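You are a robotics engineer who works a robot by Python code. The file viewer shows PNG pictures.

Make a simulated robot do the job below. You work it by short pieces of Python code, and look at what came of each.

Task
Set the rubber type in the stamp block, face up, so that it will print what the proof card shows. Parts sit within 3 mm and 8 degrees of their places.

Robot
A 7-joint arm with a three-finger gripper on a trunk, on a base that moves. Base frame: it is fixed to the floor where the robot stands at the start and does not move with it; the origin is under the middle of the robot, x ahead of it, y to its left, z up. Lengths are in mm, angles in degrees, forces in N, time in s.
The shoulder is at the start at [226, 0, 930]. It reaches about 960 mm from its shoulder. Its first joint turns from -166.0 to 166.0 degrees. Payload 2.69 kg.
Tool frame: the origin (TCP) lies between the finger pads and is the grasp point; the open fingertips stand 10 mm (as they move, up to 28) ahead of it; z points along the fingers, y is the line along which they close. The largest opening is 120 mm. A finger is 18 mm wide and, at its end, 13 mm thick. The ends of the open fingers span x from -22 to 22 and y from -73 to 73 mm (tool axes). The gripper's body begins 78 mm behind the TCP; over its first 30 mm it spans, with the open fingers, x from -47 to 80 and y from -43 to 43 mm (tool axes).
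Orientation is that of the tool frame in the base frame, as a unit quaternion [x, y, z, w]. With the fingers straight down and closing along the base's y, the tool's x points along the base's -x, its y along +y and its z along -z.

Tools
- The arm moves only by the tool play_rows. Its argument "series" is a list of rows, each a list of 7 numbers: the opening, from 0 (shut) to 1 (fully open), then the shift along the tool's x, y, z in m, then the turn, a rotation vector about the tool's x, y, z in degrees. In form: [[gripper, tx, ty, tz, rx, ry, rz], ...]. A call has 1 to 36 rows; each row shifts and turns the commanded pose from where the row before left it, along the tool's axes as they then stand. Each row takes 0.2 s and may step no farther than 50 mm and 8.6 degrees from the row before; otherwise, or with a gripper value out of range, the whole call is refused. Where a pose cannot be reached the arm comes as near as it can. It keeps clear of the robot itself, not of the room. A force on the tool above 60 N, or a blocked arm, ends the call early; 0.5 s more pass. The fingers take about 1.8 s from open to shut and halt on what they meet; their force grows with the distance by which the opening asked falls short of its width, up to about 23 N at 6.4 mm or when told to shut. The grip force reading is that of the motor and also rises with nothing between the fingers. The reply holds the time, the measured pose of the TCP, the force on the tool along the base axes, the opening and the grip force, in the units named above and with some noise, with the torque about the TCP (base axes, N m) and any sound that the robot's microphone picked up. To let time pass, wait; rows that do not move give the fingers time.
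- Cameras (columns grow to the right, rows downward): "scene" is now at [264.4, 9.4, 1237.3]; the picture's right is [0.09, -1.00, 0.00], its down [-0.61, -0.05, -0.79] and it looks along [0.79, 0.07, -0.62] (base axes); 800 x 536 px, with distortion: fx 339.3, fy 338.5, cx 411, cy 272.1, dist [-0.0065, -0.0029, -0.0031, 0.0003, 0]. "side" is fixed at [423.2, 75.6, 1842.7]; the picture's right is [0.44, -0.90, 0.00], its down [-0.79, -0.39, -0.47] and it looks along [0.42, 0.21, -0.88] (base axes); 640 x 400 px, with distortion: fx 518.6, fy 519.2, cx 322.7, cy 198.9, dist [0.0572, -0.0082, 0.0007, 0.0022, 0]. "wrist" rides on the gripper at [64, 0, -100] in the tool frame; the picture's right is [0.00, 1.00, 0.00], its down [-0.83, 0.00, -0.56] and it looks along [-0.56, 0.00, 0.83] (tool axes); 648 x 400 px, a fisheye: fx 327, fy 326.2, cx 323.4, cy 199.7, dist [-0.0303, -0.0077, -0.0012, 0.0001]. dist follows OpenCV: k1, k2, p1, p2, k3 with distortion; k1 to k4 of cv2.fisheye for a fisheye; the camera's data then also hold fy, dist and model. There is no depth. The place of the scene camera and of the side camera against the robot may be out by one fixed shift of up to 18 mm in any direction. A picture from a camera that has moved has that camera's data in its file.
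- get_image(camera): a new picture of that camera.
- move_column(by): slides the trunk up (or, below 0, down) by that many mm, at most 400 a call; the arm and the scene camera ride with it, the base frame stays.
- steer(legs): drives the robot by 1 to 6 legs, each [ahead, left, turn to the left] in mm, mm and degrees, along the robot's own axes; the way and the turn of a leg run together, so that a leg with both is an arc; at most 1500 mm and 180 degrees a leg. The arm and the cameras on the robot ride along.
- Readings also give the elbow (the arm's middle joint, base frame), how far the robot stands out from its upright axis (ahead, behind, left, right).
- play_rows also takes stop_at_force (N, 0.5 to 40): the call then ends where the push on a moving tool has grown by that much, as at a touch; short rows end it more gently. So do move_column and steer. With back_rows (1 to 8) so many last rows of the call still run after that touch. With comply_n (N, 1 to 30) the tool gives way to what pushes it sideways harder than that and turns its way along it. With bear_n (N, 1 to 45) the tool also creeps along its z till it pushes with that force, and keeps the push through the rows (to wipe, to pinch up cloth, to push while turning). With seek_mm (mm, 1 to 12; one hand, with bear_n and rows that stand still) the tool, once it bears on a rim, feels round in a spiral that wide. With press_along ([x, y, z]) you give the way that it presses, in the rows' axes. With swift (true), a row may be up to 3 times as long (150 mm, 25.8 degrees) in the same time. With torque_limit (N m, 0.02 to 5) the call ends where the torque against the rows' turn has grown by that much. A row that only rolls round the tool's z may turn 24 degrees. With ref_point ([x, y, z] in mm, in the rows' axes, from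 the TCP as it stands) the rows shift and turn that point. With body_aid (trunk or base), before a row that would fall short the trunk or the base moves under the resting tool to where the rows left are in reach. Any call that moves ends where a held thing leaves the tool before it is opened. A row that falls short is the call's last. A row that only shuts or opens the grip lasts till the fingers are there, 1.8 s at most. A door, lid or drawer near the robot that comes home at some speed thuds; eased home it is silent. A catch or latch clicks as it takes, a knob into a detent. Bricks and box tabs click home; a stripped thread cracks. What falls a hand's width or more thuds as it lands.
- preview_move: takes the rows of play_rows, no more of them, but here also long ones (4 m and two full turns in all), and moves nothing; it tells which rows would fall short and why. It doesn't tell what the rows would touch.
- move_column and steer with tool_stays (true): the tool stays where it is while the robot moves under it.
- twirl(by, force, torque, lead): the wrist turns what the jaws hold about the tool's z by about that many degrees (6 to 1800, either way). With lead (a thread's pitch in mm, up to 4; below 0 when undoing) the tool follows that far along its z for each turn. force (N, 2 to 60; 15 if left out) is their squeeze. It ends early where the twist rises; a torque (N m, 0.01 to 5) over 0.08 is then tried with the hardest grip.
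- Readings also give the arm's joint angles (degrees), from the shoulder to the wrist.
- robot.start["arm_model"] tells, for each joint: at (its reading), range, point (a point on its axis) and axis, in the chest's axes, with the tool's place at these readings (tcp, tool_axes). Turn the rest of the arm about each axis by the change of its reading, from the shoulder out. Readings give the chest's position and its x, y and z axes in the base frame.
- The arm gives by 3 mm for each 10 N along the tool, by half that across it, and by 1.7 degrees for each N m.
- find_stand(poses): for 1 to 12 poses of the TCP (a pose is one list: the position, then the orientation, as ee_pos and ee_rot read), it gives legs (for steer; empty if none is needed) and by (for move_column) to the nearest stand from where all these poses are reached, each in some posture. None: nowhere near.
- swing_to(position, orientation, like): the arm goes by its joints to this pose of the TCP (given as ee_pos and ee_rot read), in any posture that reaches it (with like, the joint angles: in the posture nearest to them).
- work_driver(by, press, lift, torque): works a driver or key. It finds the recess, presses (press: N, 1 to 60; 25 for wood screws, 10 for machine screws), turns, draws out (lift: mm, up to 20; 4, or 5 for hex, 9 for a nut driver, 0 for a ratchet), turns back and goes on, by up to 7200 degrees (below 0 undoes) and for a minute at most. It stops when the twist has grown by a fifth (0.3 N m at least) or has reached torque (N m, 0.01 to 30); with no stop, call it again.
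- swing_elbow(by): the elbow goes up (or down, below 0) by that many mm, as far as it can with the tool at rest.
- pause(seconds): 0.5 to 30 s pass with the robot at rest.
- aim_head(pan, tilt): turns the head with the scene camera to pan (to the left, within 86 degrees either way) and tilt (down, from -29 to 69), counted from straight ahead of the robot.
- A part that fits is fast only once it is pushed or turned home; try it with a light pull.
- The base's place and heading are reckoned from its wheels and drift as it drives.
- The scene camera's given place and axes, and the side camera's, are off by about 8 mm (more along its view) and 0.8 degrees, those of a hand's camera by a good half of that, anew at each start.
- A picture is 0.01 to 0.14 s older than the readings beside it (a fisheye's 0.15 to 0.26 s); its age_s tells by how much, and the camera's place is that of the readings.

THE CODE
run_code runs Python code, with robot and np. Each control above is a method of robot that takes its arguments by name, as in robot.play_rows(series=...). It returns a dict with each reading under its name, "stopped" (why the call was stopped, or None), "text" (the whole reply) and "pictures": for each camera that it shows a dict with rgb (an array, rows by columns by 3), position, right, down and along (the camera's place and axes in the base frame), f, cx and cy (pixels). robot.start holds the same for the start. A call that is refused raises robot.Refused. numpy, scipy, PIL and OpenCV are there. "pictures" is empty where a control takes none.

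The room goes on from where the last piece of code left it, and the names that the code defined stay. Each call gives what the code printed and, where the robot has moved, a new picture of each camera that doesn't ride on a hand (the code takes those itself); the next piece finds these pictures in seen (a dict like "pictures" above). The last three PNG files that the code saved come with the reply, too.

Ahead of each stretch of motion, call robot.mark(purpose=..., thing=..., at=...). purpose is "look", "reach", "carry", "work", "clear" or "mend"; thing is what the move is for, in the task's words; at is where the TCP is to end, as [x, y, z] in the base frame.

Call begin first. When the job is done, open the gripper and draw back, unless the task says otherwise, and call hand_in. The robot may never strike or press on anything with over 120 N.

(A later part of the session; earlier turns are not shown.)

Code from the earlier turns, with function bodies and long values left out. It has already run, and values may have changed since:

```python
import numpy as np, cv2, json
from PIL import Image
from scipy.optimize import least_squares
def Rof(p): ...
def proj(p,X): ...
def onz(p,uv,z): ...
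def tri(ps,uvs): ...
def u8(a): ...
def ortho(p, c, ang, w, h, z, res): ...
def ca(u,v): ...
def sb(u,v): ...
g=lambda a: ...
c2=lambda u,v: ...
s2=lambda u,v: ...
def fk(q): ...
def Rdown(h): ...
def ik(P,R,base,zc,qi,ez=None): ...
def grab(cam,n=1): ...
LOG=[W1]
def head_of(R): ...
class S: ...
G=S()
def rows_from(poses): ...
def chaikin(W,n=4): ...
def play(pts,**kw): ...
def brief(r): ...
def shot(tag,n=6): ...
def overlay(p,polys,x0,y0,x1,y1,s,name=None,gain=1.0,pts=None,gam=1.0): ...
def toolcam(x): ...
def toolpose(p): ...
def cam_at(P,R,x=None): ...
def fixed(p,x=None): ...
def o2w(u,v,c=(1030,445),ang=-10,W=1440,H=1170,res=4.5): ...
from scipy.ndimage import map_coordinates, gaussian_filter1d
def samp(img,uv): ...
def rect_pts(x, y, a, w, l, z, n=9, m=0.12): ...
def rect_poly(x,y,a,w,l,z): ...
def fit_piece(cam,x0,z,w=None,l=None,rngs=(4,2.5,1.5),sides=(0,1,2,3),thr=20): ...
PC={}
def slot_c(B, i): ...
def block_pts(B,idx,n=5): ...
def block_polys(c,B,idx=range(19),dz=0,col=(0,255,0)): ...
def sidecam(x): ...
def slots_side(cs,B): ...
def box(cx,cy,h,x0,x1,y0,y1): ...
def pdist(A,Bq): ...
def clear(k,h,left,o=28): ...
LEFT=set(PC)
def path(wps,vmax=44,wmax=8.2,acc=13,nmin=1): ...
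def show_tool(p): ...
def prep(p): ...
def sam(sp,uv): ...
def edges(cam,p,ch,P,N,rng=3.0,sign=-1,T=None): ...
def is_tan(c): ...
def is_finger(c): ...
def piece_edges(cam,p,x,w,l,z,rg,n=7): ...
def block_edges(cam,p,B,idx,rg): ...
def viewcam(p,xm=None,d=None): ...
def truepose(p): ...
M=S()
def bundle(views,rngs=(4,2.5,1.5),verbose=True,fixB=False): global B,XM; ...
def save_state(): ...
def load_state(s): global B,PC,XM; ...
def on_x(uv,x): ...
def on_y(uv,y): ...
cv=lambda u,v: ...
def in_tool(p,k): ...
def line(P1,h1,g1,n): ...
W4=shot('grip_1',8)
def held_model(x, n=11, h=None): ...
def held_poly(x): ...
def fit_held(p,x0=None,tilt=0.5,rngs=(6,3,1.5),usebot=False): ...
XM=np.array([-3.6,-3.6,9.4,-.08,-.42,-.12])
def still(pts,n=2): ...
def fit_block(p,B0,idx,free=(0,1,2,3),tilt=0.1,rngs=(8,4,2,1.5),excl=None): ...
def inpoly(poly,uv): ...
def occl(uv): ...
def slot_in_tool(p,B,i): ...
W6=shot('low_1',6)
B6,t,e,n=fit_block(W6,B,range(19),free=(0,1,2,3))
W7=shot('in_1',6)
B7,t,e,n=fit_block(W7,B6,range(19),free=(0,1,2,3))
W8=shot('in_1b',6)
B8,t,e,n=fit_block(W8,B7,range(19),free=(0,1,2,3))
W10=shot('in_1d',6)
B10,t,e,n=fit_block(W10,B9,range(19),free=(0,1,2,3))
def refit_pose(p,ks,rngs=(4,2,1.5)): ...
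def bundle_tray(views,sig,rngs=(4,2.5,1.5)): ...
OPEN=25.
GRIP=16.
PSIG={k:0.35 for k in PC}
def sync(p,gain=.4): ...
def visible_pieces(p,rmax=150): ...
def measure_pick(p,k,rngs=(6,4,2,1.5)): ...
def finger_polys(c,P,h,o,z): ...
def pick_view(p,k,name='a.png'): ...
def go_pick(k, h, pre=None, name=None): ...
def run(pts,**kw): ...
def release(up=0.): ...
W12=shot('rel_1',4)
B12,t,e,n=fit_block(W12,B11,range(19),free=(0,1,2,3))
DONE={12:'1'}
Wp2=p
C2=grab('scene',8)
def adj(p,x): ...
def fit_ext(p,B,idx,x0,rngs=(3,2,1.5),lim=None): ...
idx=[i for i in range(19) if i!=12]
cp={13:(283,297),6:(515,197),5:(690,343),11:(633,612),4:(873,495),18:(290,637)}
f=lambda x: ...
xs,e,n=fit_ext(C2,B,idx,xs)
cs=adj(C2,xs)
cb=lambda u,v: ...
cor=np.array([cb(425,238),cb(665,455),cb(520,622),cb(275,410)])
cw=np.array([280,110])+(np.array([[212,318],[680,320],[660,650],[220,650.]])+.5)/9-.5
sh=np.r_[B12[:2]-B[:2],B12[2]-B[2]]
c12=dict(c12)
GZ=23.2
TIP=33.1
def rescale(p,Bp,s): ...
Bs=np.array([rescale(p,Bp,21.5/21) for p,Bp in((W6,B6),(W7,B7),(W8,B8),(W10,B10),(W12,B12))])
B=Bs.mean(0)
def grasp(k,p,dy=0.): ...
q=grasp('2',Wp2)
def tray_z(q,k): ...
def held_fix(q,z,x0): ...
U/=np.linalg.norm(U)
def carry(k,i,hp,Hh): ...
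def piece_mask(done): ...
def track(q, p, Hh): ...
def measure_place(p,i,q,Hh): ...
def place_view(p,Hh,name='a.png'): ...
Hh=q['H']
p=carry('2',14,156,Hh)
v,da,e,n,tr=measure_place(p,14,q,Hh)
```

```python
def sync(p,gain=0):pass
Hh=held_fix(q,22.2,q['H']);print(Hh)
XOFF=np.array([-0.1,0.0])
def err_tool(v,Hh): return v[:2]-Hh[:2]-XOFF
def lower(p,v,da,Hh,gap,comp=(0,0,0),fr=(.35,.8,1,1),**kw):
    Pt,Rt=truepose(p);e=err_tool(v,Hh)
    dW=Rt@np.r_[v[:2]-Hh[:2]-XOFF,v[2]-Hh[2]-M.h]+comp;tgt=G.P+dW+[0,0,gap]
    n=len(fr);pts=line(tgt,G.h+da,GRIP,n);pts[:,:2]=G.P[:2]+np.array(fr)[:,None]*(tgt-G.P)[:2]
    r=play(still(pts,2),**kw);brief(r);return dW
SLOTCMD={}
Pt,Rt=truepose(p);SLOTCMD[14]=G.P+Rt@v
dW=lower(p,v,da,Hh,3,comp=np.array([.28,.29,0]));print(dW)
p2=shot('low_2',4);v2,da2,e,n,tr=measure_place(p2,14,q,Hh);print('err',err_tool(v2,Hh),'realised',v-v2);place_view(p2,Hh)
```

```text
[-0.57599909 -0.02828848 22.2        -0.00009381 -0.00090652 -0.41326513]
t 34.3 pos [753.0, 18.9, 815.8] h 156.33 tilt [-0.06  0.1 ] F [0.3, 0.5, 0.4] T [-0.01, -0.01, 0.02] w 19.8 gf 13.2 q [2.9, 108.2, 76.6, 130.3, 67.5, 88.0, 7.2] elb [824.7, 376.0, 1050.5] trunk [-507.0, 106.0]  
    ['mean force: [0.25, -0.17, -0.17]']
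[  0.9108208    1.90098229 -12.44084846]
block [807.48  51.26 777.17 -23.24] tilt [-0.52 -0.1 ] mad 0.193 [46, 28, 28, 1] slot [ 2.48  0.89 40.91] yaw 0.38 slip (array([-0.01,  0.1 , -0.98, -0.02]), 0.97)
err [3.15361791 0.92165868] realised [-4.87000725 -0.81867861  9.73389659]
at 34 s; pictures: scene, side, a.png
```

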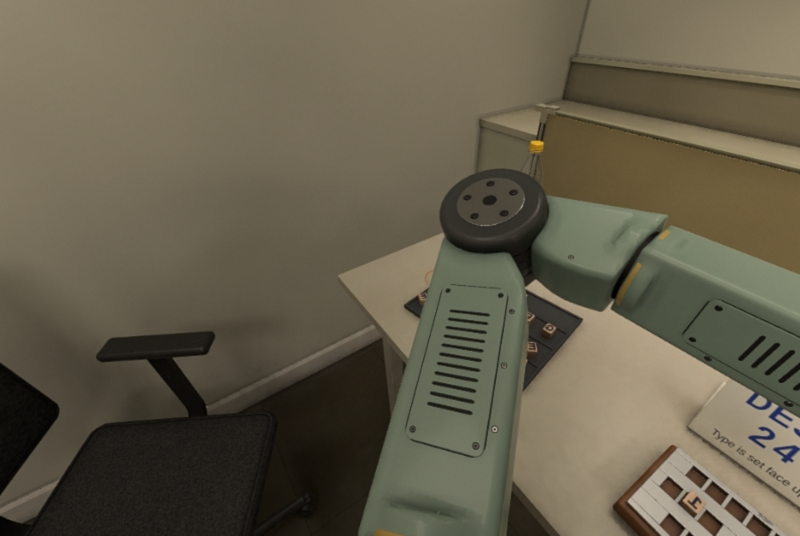

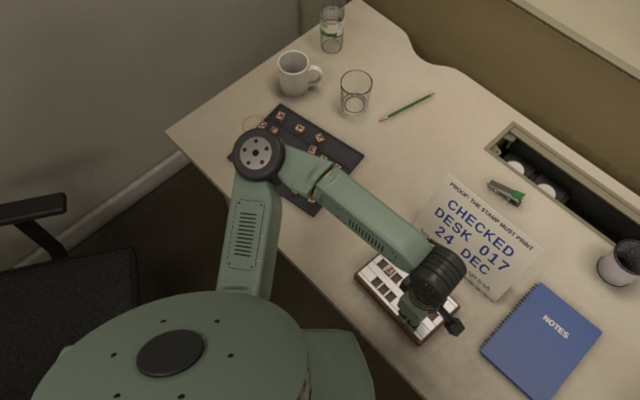

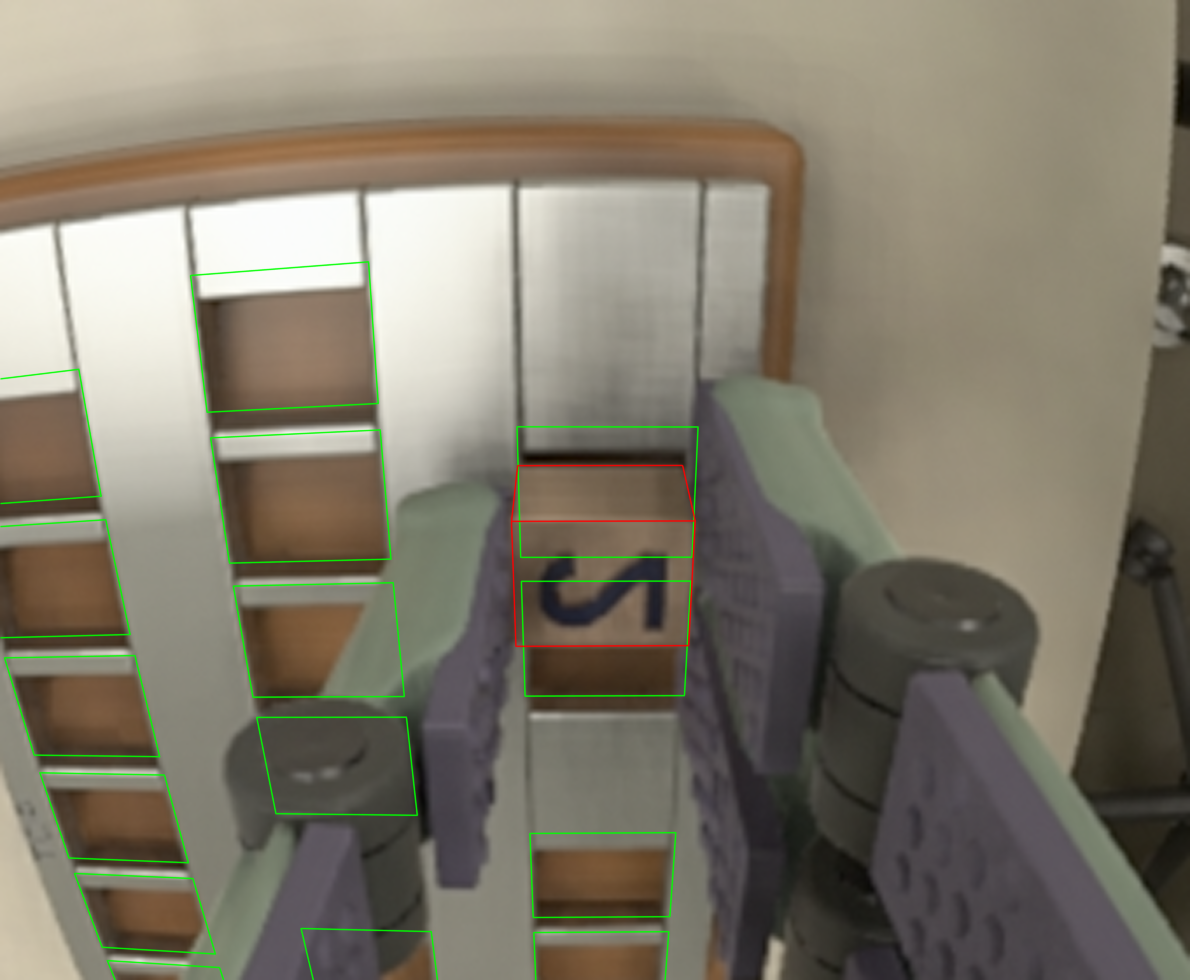

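```python
def coarse_block(p,B0,idx,excl,R=5.):
    p['d']=np.zeros(6);c=viewcam(p);P,N,sd=block_pts(B0,idx,3);uv=proj(c,P)
    ok=~occl(uv)&~excl(c,P)&(uv[:,0]>12)&(uv[:,0]<636)&(uv[:,1]>12)&(uv[:,1]<388);P,N=P[ok],N[ok]
    img=np.log(cv2.GaussianBlur(p['rgb'][...,2].astype(np.float32),(0,0),.8)+8);best=(-1e9,None)
    for dz in (-1.5,0,1.5):
        for dx in np.arange(-R,R+.1,.7):
            for dy in np.arange(-R,R+.1,.7):
                d=np.array([dx,dy,dz]);a=proj(c,P+d+1.0*N);b=proj(c,P+d-1.0*N)
                sc=np.clip(map_coordinates(img,[a[:,1],a[:,0]],order=1,mode='nearest')-map_coordinates(img,[b[:,1],b[:,0]],order=1,mode='nearest'),-1,.9).mean()
                if sc>best[0]:best=(sc,d)
    Bn=B0.copy();Bn[:3]+=best[1];return Bn,best[0]
def measure_place(p,i,q,Hh):
    idx=[j for j in range(19) if j not in DONE];ex=piece_mask(DONE)
    B0,sc=coarse_block(p,B,idx,ex)
    Bp,t,e,n=fit_block(p,B0,idx,free=(0,1,2,3),rngs=(3,2,1.5),excl=ex);p['B']=Bp
    v,da=slot_in_tool(p,Bp,i);tr=track(q,p,Hh)
    print('block',Bp[:4].round(2),'score %.2f'%sc,'tilt',t.round(2),'mad',e,n,'slot',v.round(2),'yaw %.2f'%da,'slip',tr)
    return v,da,e,n,tr
v2,da2,e,n,tr=measure_place(p2,14,q,Hh);print('err',err_tool(v2,Hh),'realised',v-v2);place_view(p2,Hh)
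for pp in (p,p2):
    idx=[j for j in range(19) if j not in DONE];d_=pp['d'].copy()
    print(fit_block(pp,pp['B'],idx,free=(0,1,2,3,5,6,7),tilt=1,rngs=(2,1.5),excl=piece_mask(DONE)));pp['d']=d_
```

```text
block [808.79  53.96 777.2  -23.38] score 0.77 tilt [-0.33 -0.2 ] mad 0.235 [45, 45, 27, 32] slot [-0.46  0.92 40.86] yaw 0.24 slip (array([-0.01,  0.1 , -0.98, -0.02]), 0.97)
err [0.21327585 0.94436067] realised [-1.92966519 -0.8413806   9.7842726 ]
(array([807.81388366,  52.418154  , 775.66380742, -23.41472231,  21.5       ,  38.91566246,  17.78369026,  21.92750475]), array([ 0.02788243, -0.32610955]), 0.183, [47, 47, 27, 34])
(array([808.50340891,  53.9380517 , 777.45303391, -23.49781638,  21.5       ,  38.77522094,  17.70840373,  21.76746527]), array([0.00041656, 0.02433812]), 0.148, [45, 46, 27, 32])
at 34 s; pictures: a.png
```

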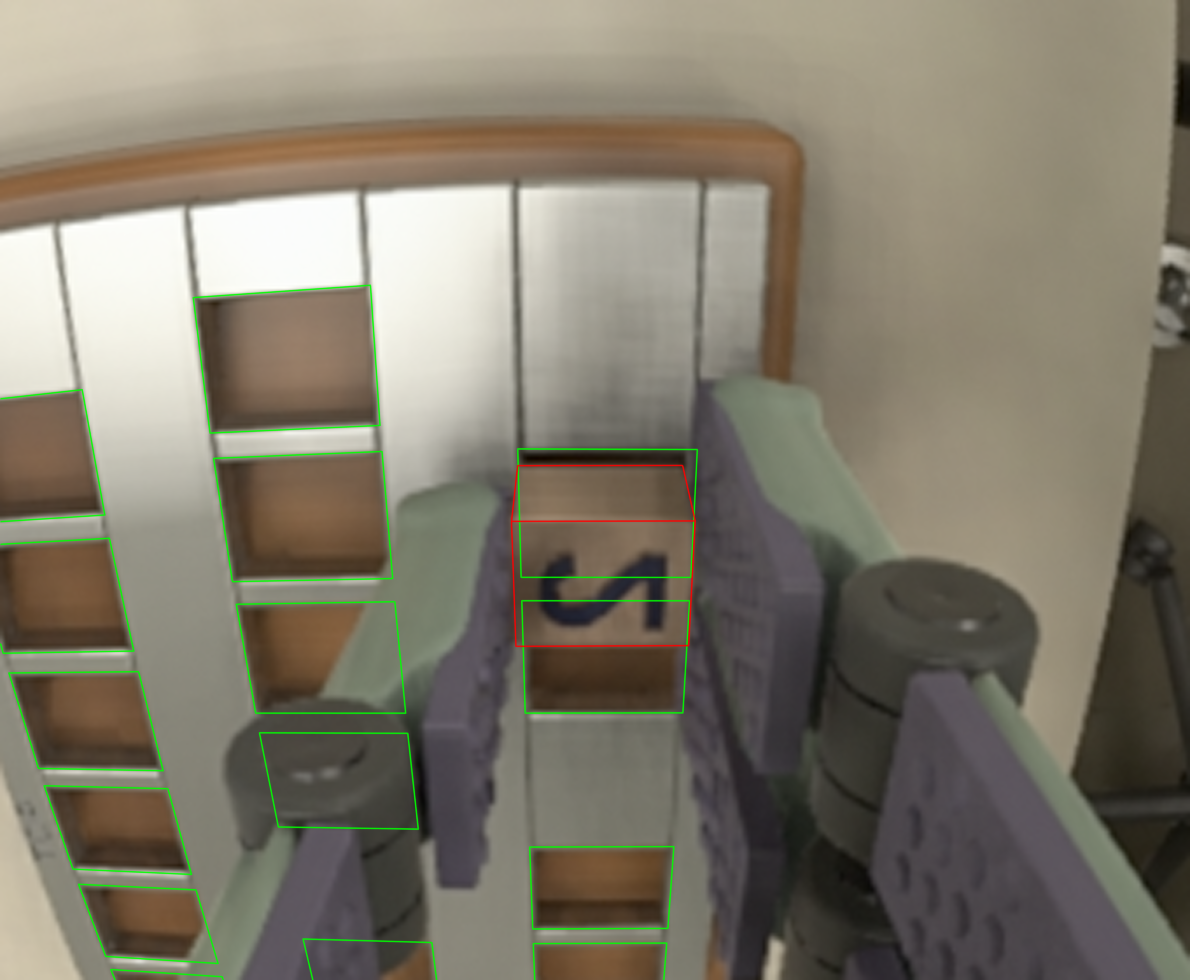

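```python
B[5:]=38.88,17.8,21.9
def insert(k,i,p,v,Hh,q,corr=None,zend=None):
    Pt,Rt=truepose(p);e=err_tool(v,Hh) if corr is None else np.array(corr,float)
    zend=max(TIP+.6,Hh[2]+9.0) if zend is None else zend
    dW=Rt@np.r_[e,0];dW[2]=0;D=v[2]-zend;gap=v[2]-Hh[2]-M.h
    P0=G.P.copy();zs=[min(.6,gap*.3),gap*.75]+list(np.linspace(gap*.75,D,4)[1:]+[.3,.6,0]);fr=[.8,1,1,1,1]
    pts=np.array([np.r_[P0+dW*f-[0,0,z],G.h,GRIP] for z,f in zip(zs,fr)])
    robot.mark(purpose="carry",thing="rubber type "+k[0],at=[float(a) for a in pts[-1][:3]])
    r=play(still(pts,2),stop_at_force=4);brief(r)
    p3=shot('in_'+k,3);v3,da3,e3,n3,tr=measure_place(p3,i,q,Hh);print('err',err_tool(v3,Hh).round(2),'realised',(v-v3).round(2),'cmd',np.r_[e,D].round(2),'depth in slot %.1f'%(Hh[2]+M.h-v3[2]))
    if r['stopped']: G.P[2]=P0[2]-(v[2]-v3[2])
    return p3,v3,r
p3,v3,r=insert('2',14,p2,v2,Hh,q,corr=(.2,.85));place_view(p3,Hh)
```

```text
t 35.9 pos [750.2, 19.5, 810.3] h 156.33 tilt [-0.06  0.1 ] F [-0.1, 0.0, 0.3] T [-0.02, -0.01, -0.01] w 19.8 gf 13.4 q [3.0, 107.9, 77.4, 130.8, 68.3, 87.4, 6.8] elb [820.4, 374.2, 1048.1] trunk [-507.0, 106.0]  
    ['mean force: [0.69, -0.41, -0.11]']
block [808.74  53.64 777.38 -23.44] score 0.77 tilt [-0.03 -0.28] mad 0.15 [46, 42, 28, 33] slot [-0.39 -0.27 33.35] yaw 0.15 slip (array([-0.01,  0.05,  0.01,  0.06]), 0.98)
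err [ 0.29 -0.25] realised [-0.07  1.19  7.51] cmd [0.2  0.85 7.16] depth in slot 4.8
at 36 s; pictures: scene, side, a.png
```

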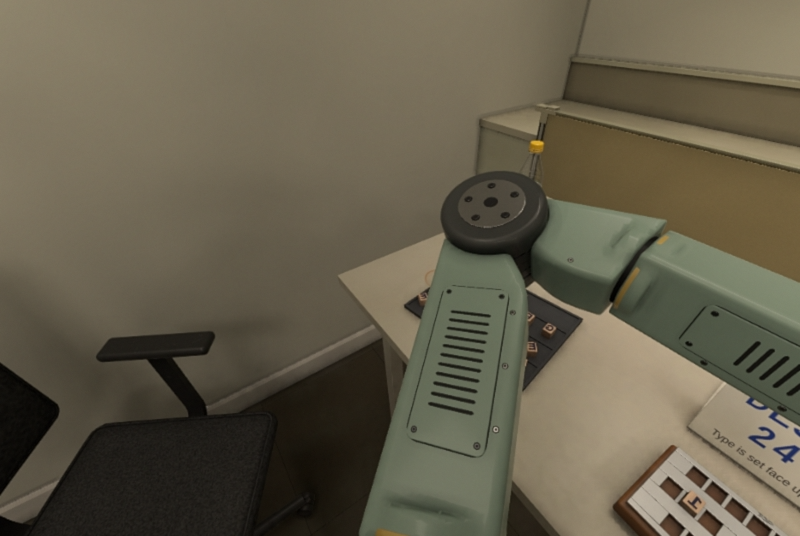

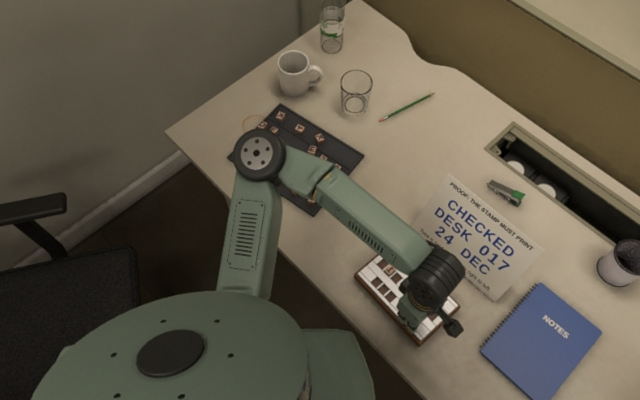

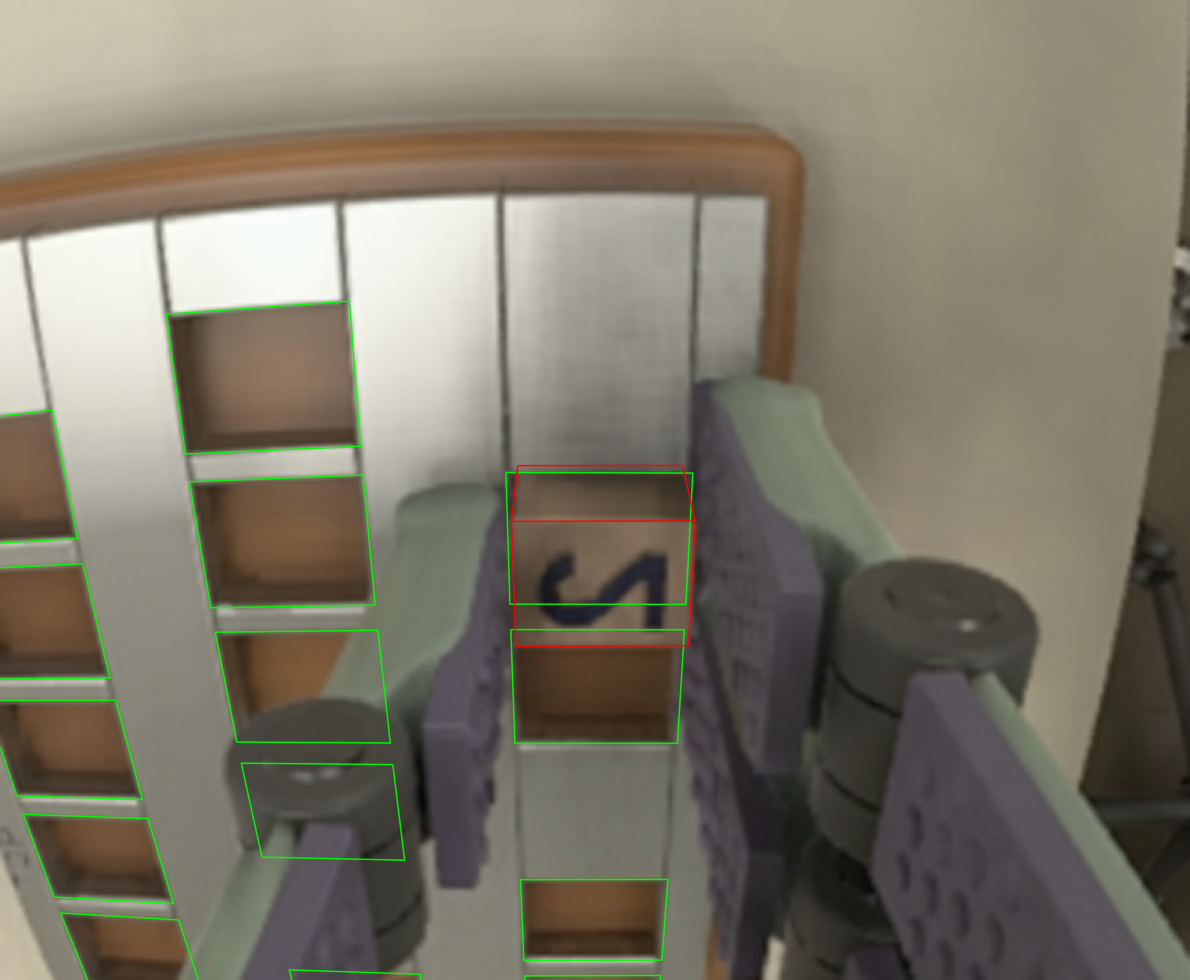

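```python
Pt,Rt=truepose(p3);SLOTCMD[14]=G.P+Rt@v3;print(SLOTCMD, G.P)
def go_pick(k,h):
    x,y,a=PC[k];h=h+((a-h+90)%180-90);zp=M.zt+TIP+6.5
    x,y=np.array([x,y])+TOFF
    robot.mark(purpose="reach",thing="rubber type "+k[0],at=[float(x),float(y),float(M.zt+GZ)])
    P0=G.P.copy();h0=G.h
    pts=path([[P0[0],P0[1],P0[2]+70,h0,OPEN],[x,y,zp+60,h,OPEN],[x,y,zp,h,OPEN]]);pts[:,4]=OPEN
    r=run(still(pts,2));brief(r)
    return shot('pre_'+k,4)
TOFF=np.array([0.8,-0.6])
def finish(i,k,Hh):
    release();DONE[i]=k
    assert G.last['grip_width']>23.5
finish(14,'2',Hh)
p=go_pick('H',163);v,da,cnt,mad=measure_pick(p,'H');pick_view(p,'H')
```

```text
{14: array([751.04550854,  19.94609528, 776.54124515])} [750.57479795  19.71450677 809.89207437]
t 36.5 pos [750.1, 19.6, 810.3] h 156.33 tilt [-0.06  0.1 ] F [-0.4, -0.7, -0.4] T [-0.01, 0.01, 0.02] w 24.4 gf 0.1 q [3.0, 107.9, 77.4, 130.8, 68.3, 87.4, 6.8] elb [820.4, 374.2, 1048.1] trunk [-507.0, 106.0]  
    ['mean force: [0.07, -0.31, -0.06]']
t 40.4 pos [992.6, 441.8, 806.6] h 163.01 tilt [0. 0.] F [1.4, 0.1, -0.8] T [0.0, -0.02, -0.01] w 24.4 gf 0.1 q [-40.8, 99.4, 82.1, 95.9, 79.8, 96.8, 79.3] elb [660.7, 575.8, 994.1] trunk [-507.0, 106.0]  
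    ['mean force: [0.22, -0.01, -0.27]']
H in tool [-0.03 -1.02 40.18] yaw 0.48 edges [3, 9, 9, 7] mad 0.13 d [-1.48  1.07  0.74 -0.01  0.01 -0.04] seen ['H', 'Kb', '3', 'Ea', '7', 'R', '4', 'Eb', '0', 'Ca'] moved {}
at 40 s; pictures: scene, side, a.png
```

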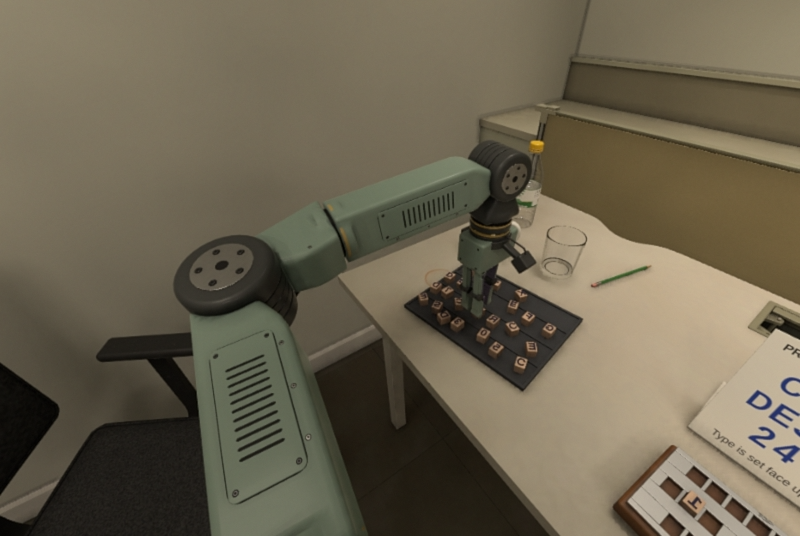

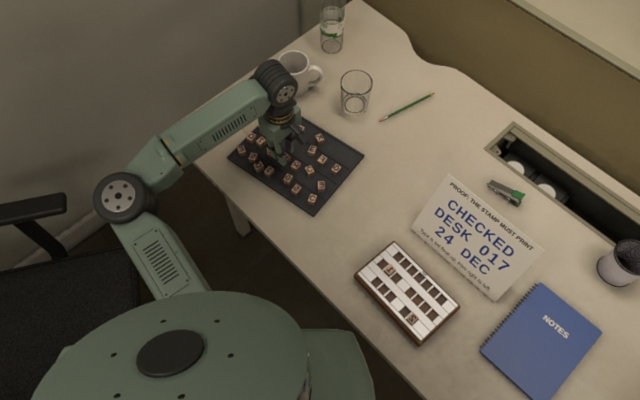

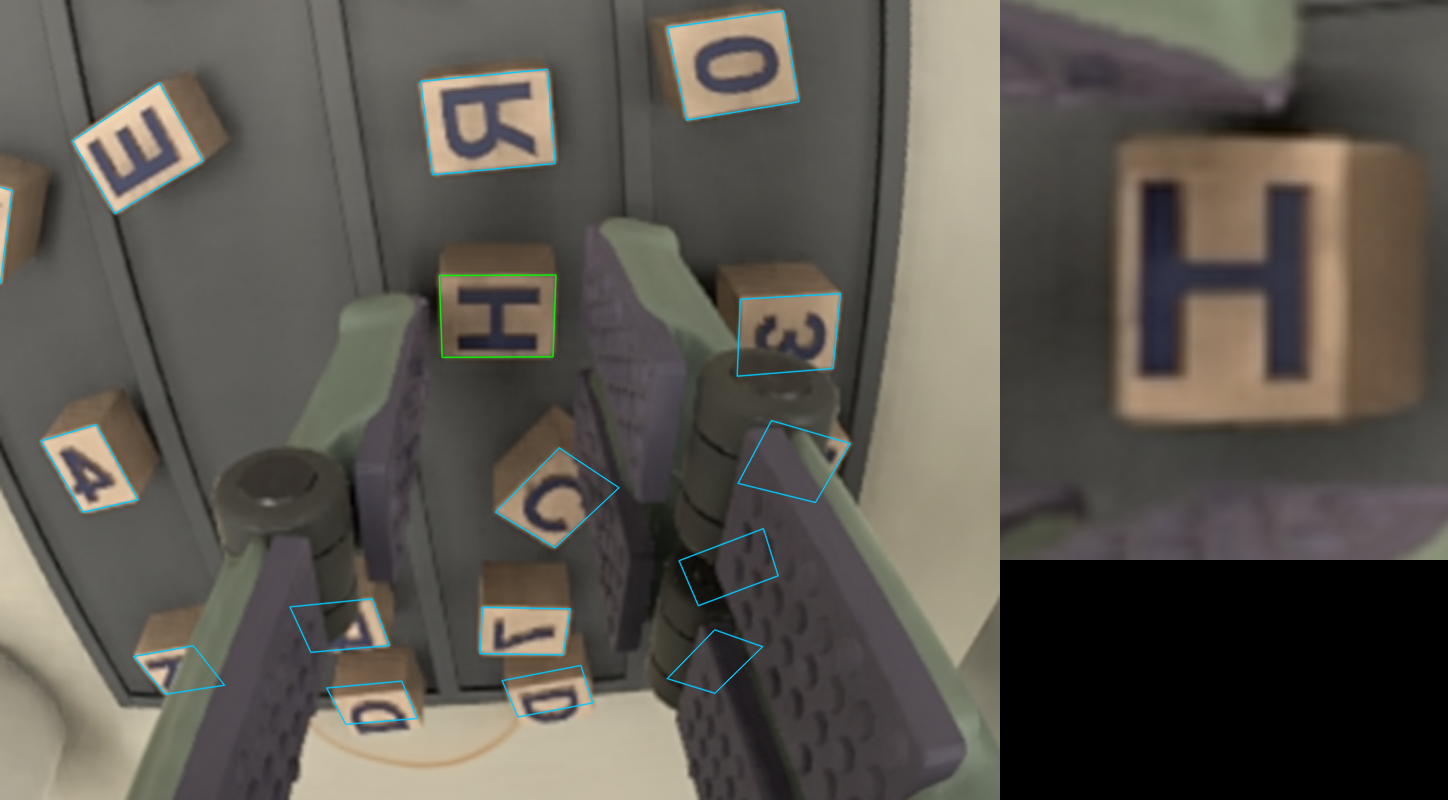

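```python
BT=np.array([0,0,776.5,-23.4,21.05,38.1,17.6,21.6])
SLOTCMD={(14,0):SLOTCMD[14]}
def slot_cmd(i,mode):
    w=[];o=[]
    for (j,m),X in SLOTCMD.items():
        o.append(X-np.r_[slot_c(BT,j),0]);w.append((1 if m==mode else .1)/(30**2+np.sum((slot_c(BT,j)-slot_c(BT,i))**2)))
    return np.average(o,0,w)+np.r_[slot_c(BT,i),0]
def carry(k,i,hp,Hh):
    hp=hp+((B[3]-hp+90)%180-90);Rn=Rdown(hp);mode=int(hp>250);c=slot_cmd(i,mode)
    xo=np.r_[Hh[:2]+XOFF,0]
    fin=c-Rn@(xo+[0,0,TIP+.6]);hov=c-Rn@(xo+[0,0,Hh[2]+M.h+13])-2.5*U
    robot.mark(purpose="carry",thing="rubber type "+k[0],at=[float(a) for a in fin])
    P0=G.P.copy();h0=G.h
    pts=path([[P0[0],P0[1],P0[2]+80,h0,GRIP],[*(hov-20*U+[0,0,42]),hp,GRIP],[*hov,hp,GRIP]]);pts[:,4]=GRIP
    r=run(still(pts,2));brief(r);LEFT.discard(k)
    return shot('hov_'+k,4)
def held_est(q,k):
    tz,info=tray_z(q,k);Hh=q['H']
    z=Hh[2] if tz is None or abs(tz-Hh[2])>1.6 else (Hh[2]+tz)/2
    print('z by size %.2f by tray'%Hh[2],tz,info);return held_fix(q,z,Hh)
def check_grip(q):
    w=G.last['grip_width'];Hh=q['H']
    assert 19.2<w<20.8 and not G.last['stopped'],'grip'
    assert abs(Hh[0])<2.2 and abs(Hh[1])<.6 and abs(Hh[5])<2 and 20<Hh[2]<25.5,'seat'
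q=grasp('H',p);check_grip(q);Hh=held_est(q,'H');print(Hh.round(2))
p=carry('H',1,156,Hh);v,da,e,n,tr=measure_place(p,1,q,Hh);print('err',err_tool(v,Hh));place_view(p,Hh)
```

```text
t 42.3 pos [992.5, 440.5, 791.0] h 163.74 tilt [0. 0.] F [-0.1, 0.4, -0.4] T [-0.02, 0.01, 0.01] w 19.8 gf 13.2 q [-40.8, 98.3, 83.5, 96.5, 81.0, 95.4, 78.1] elb [661.8, 577.3, 987.4] trunk [-507.0, 106.0]  
    ['mean force: [-0.5, 0.24, -0.05]']
held [-0.26 -0.01 22.59 -0.   -0.   -0.58] 0.207 [7, 11, 11, 11] [(-0.22, 8), (1.27, 1)]
z by size 22.59 by tray 21.898889122798664 (['Kb', '4'], array([-3.16,  2.01, -0.72, -0.1 , -0.36, -0.02]), 0.09)
[-0.08 -0.02 22.24 -0.   -0.   -0.58]
t 46.2 pos [827.3, -1.0, 826.5] h 156.74 tilt [-0.03  0.25] F [-0.2, -0.4, -0.8] T [-0.01, -0.01, 0.0] w 19.8 gf 13.2 q [5.6, 106.8, 79.2, 116.9, 70.1, 91.9, 17.4] elb [830.3, 357.3, 1040.1] trunk [-507.0, 106.0]  
    ['mean force: [-0.02, 0.35, -0.13]']
block [806.05  53.93 775.79 -23.7 ] score 0.84 tilt [-0.03  0.  ] mad 0.142 [19, 27, 27, 19] slot [ 1.31  1.61 51.74] yaw -0.35 slip (array([-0.02,  0.05,  0.03, -0.  ]), 0.98)
err [1.48109878 1.62862672]
at 46 s; pictures: scene, side, a.png
```

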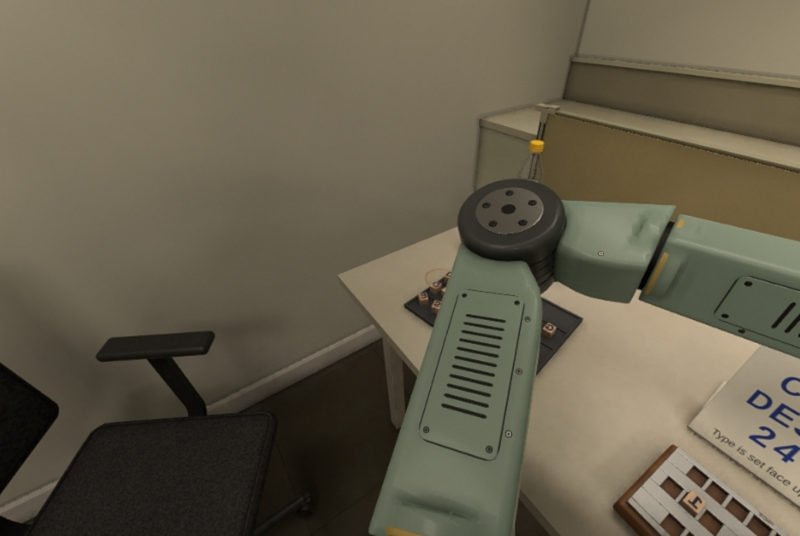

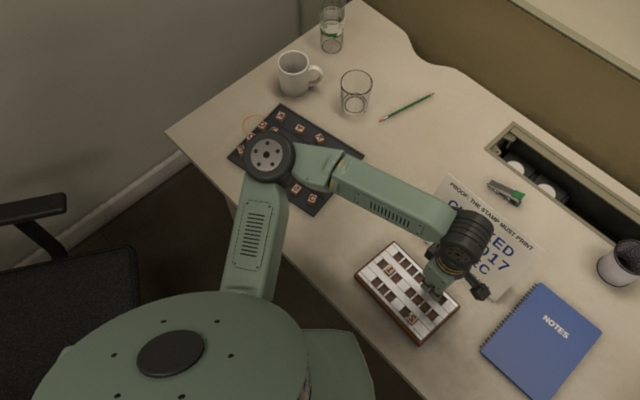

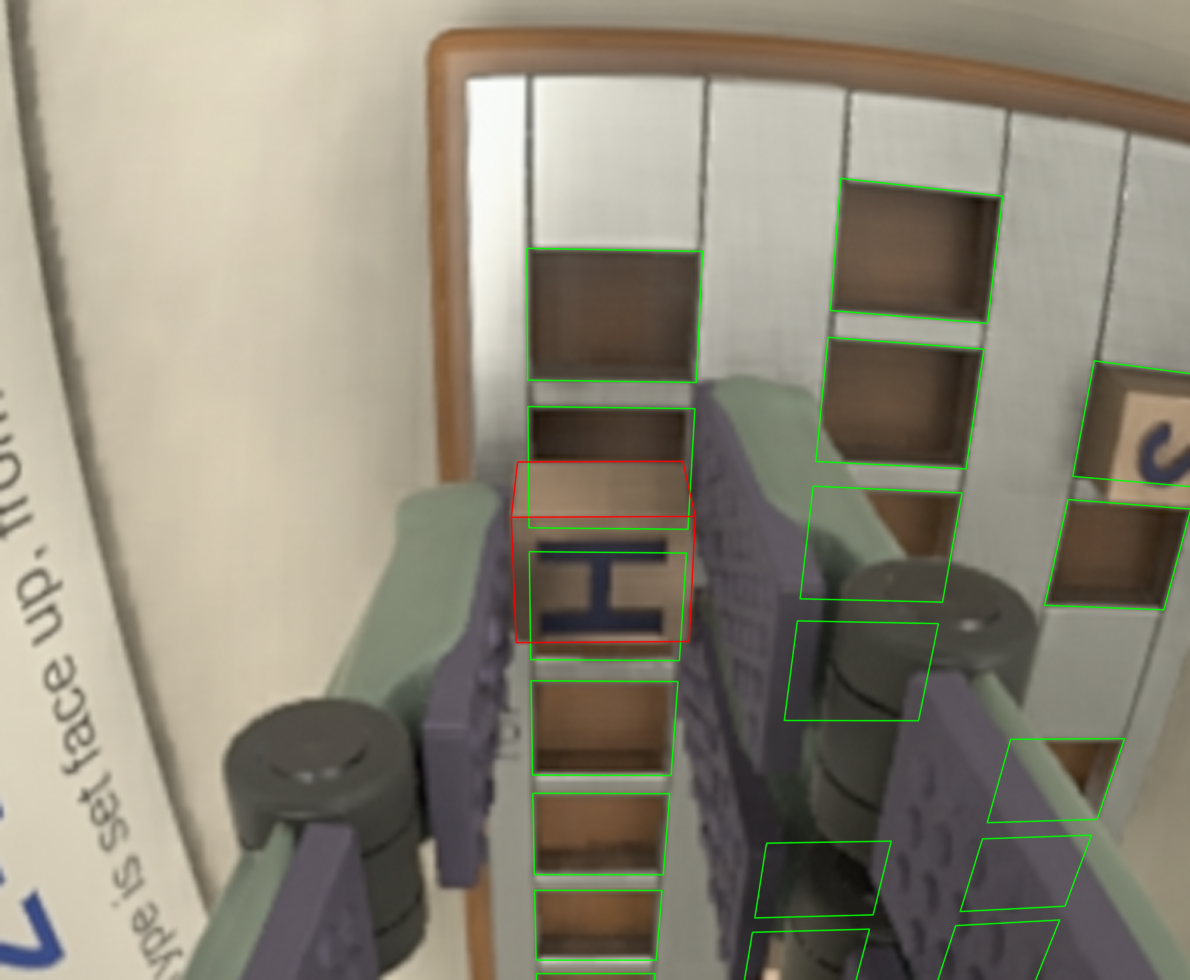

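```python
pH=p
dW=lower(p,v,da,Hh,3)
p2=shot('low_H',4);v2,da2,e,n,tr=measure_place(p2,1,q,Hh);print('err',err_tool(v2,Hh),'realised',v-v2)
ims=[]
for pp in (pH,[x for x in LOG if x['tag']=='hov_2'][0]):
    im=u8(255*(ortho(viewcam(pp),pp['B'][:2],pp['B'][3],230,130,pp['B'][2],6)/255).clip(0,1)**.8).copy()
    for t in range(-110,111,10): cv2.line(im,(690+6*t,0),(690+6*t,12),(255,0,0));cv2.putText(im,str(t),(680+6*t,25),0,.35,(255,0,0))
    for t in range(-60,61,10): cv2.line(im,(1368,390-6*t),(1380,390-6*t),(255,0,0))
    ims.append(im)
Image.fromarray(np.vstack(ims)).save('b.png')
```

```text
t 47.5 pos [825.5, -0.7, 817.8] h 156.33 tilt [0.03 0.16] F [0.5, -0.2, 0.2] T [-0.03, 0.06, 0.01] w 19.8 gf 13.0 q [5.7, 106.2, 80.2, 117.7, 71.1, 91.0, 17.1] elb [831.4, 359.2, 1036.7] trunk [-507.0, 106.0]  
    ['mean force: [0.04, -0.66, -0.12]']
block [806.76  54.12 775.74 -23.36] score 0.85 tilt [-0.01 -0.02] mad 0.154 [16, 26, 25, 18] slot [ 0.17  0.01 41.63] yaw 0.16 slip (array([-0.02,  0.12, -0.23,  0.01]), 0.99)
err [0.34746794 0.02559977] realised [ 1.13363084  1.60302695 10.10364449]
at 48 s; pictures: scene, side, b.png
```

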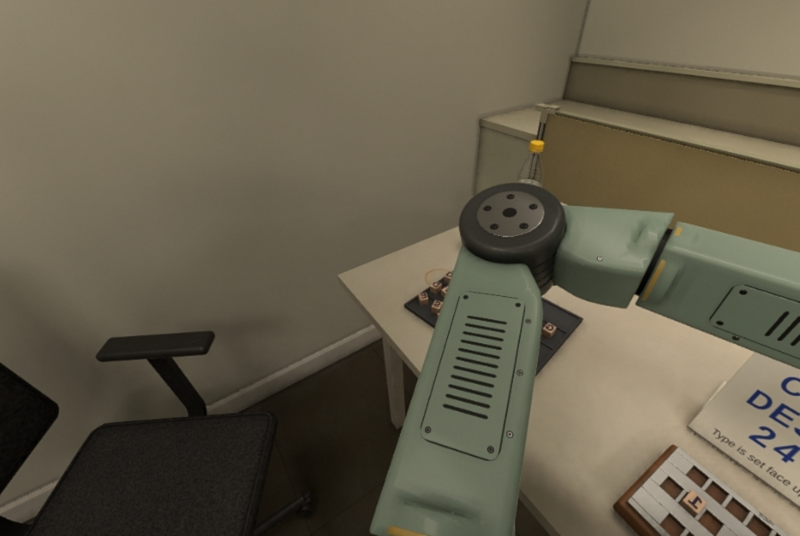

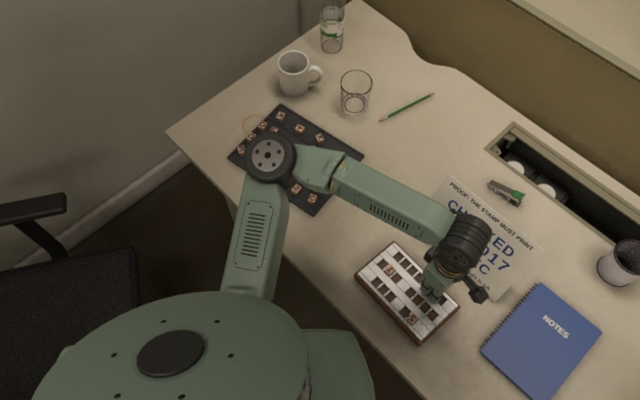

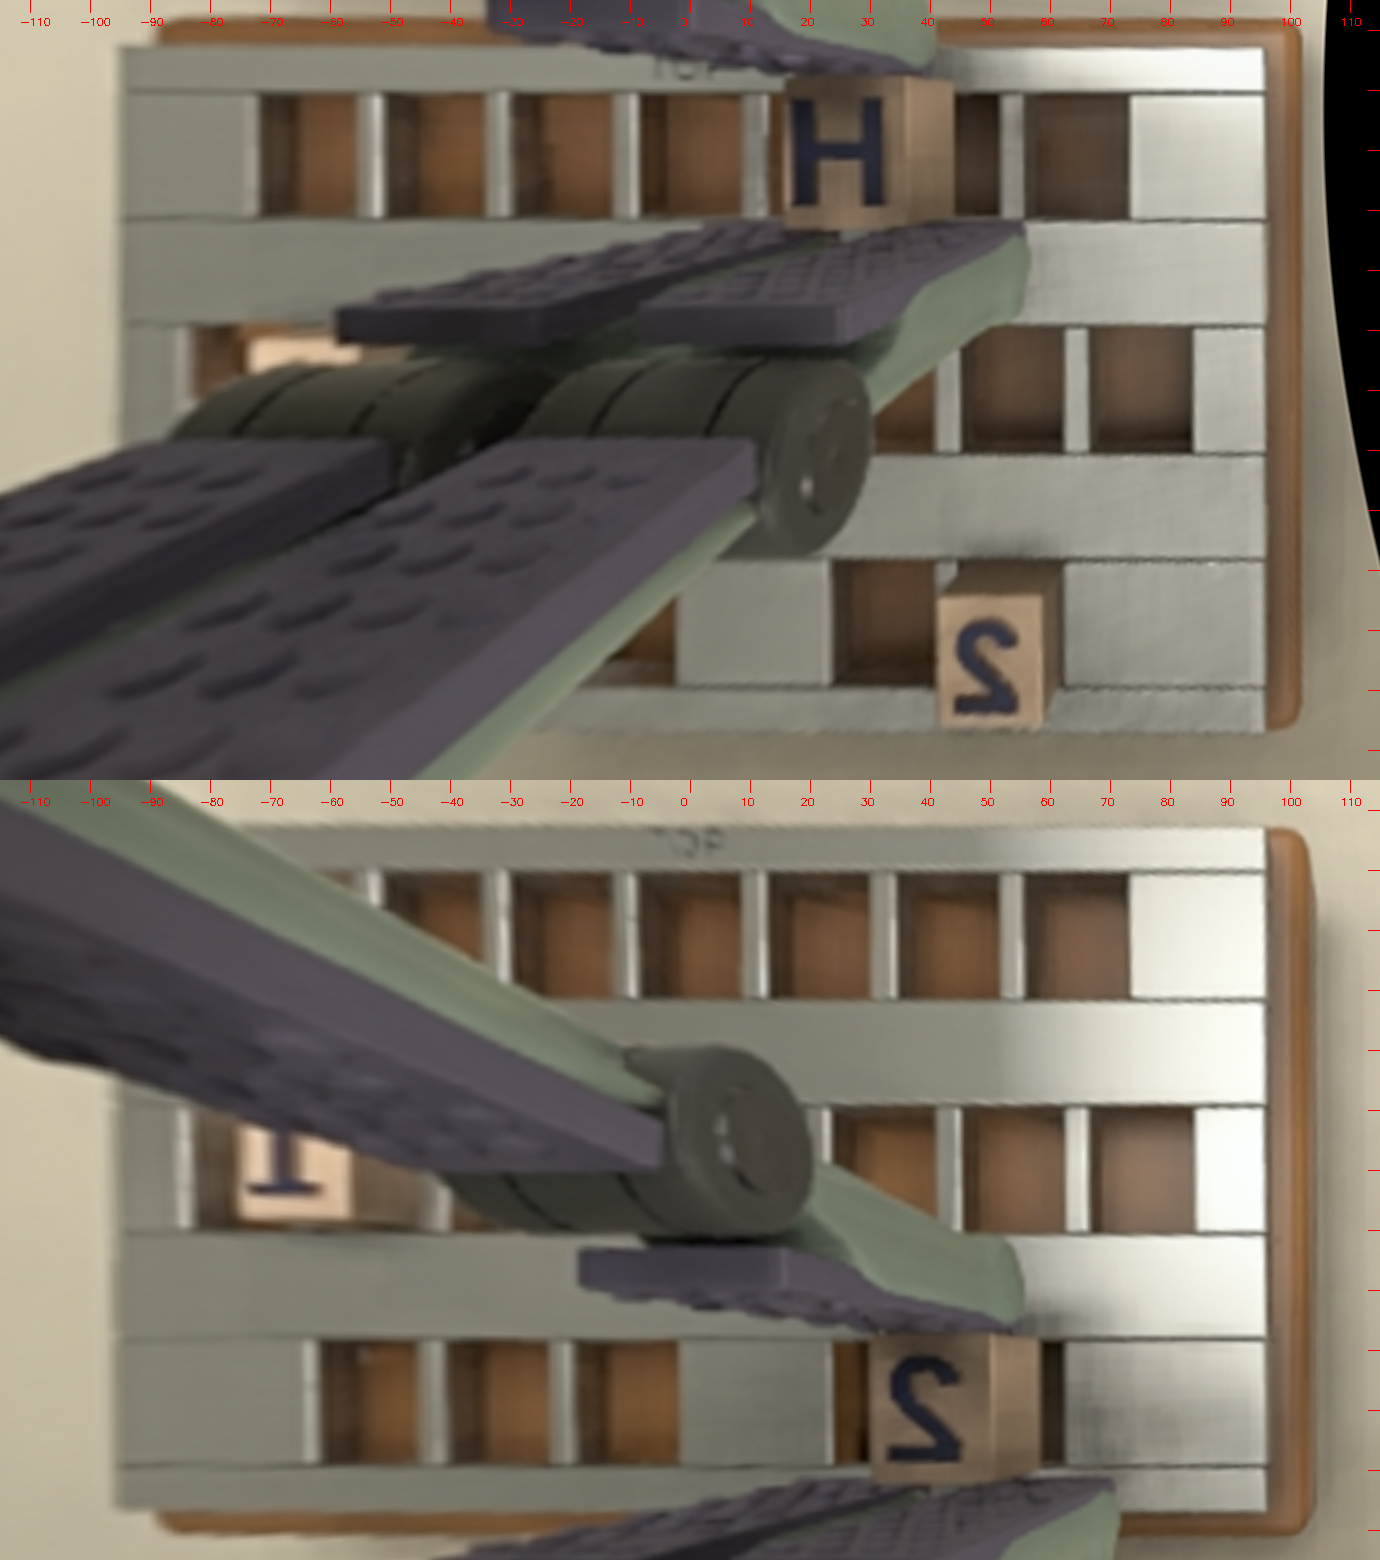

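```python
def settle(k,i,p3,v3,r,Hh):
    dep=Hh[2]+M.h-v3[2]
    assert dep>3.2 and not r['stopped'],'not in'
    Pt,Rt=truepose(p3);SLOTCMD[(i,int(G.h>250))]=G.P+Rt@v3
    finish(i,k,Hh)
p3,v3,r=insert('H',1,p2,v2,Hh,q);place_view(p3,Hh,'b.png')
settle('H',1,p3,v3,r,Hh)
TOFF=np.array([1.2,-0.5])
p=go_pick('Cc',187);v,da,cnt,mad=measure_pick(p,'Cc');pick_view(p,'Cc');print(clear('Cc',G.h,LEFT,25))
```

```text
t 49.1 pos [826.2, -1.5, 808.4] h 156.33 tilt [0.03 0.16] F [0.4, 1.0, 0.3] T [-0.05, 0.03, -0.05] w 19.8 gf 13.1 q [5.8, 105.7, 81.1, 118.2, 71.9, 90.4, 16.8] elb [834.6, 358.4, 1031.6] trunk [-507.0, 106.0]  
    ['mean force: [0.4, -0.16, 0.03]']
block [806.83  53.67 775.93 -23.38] score 0.85 tilt [-0.01 -0.2 ] mad 0.146 [16, 20, 20, 18] slot [-0.34 -0.61 32.99] yaw 0.05 slip (array([-0.02,  0.13,  0.19, -0.01]), 0.99)
err [-0.16 -0.59] realised [0.51 0.62 8.65] cmd [0.35 0.03 7.93] depth in slot 5.3
t 49.7 pos [826.1, -1.4, 808.6] h 156.33 tilt [-0.06  0.1 ] F [0.2, -0.4, 1.8] T [0.0, 0.02, -0.01] w 24.2 gf 0.0 q [5.8, 105.7, 81.1, 118.2, 71.9, 90.4, 16.8] elb [834.6, 358.4, 1031.6] trunk [-507.0, 106.0]  
    ['mean force: [0.16, 0.5, 0.64]']
t 52.8 pos [916.4, 329.6, 807.9] h 187.54 tilt [-0.08 -0.09] F [-0.9, -0.7, 0.0] T [-0.02, 0.01, -0.01] w 24.2 gf 0.0 q [-41.2, 100.3, 78.6, 116.9, 75.4, 95.4, 33.6] elb [655.8, 576.0, 1000.0] trunk [-507.0, 106.0]  
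    ['mean force: [-0.13, -0.25, -0.34]']
Cc in tool [-1.39 -1.99 40.35] yaw -1.22 edges [5, 0, 1, 6] mad 0.23 d [-2.58 -1.13  0.87  0.03 -0.05 -0.07] seen ['Cc', 'F', 'R', 'Ec', '5', 'Cb', '0', 'G'] moved {}
[(np.float64(3.0), 'Ec')]
at 53 s; pictures: scene, side, b.png, a.png
```

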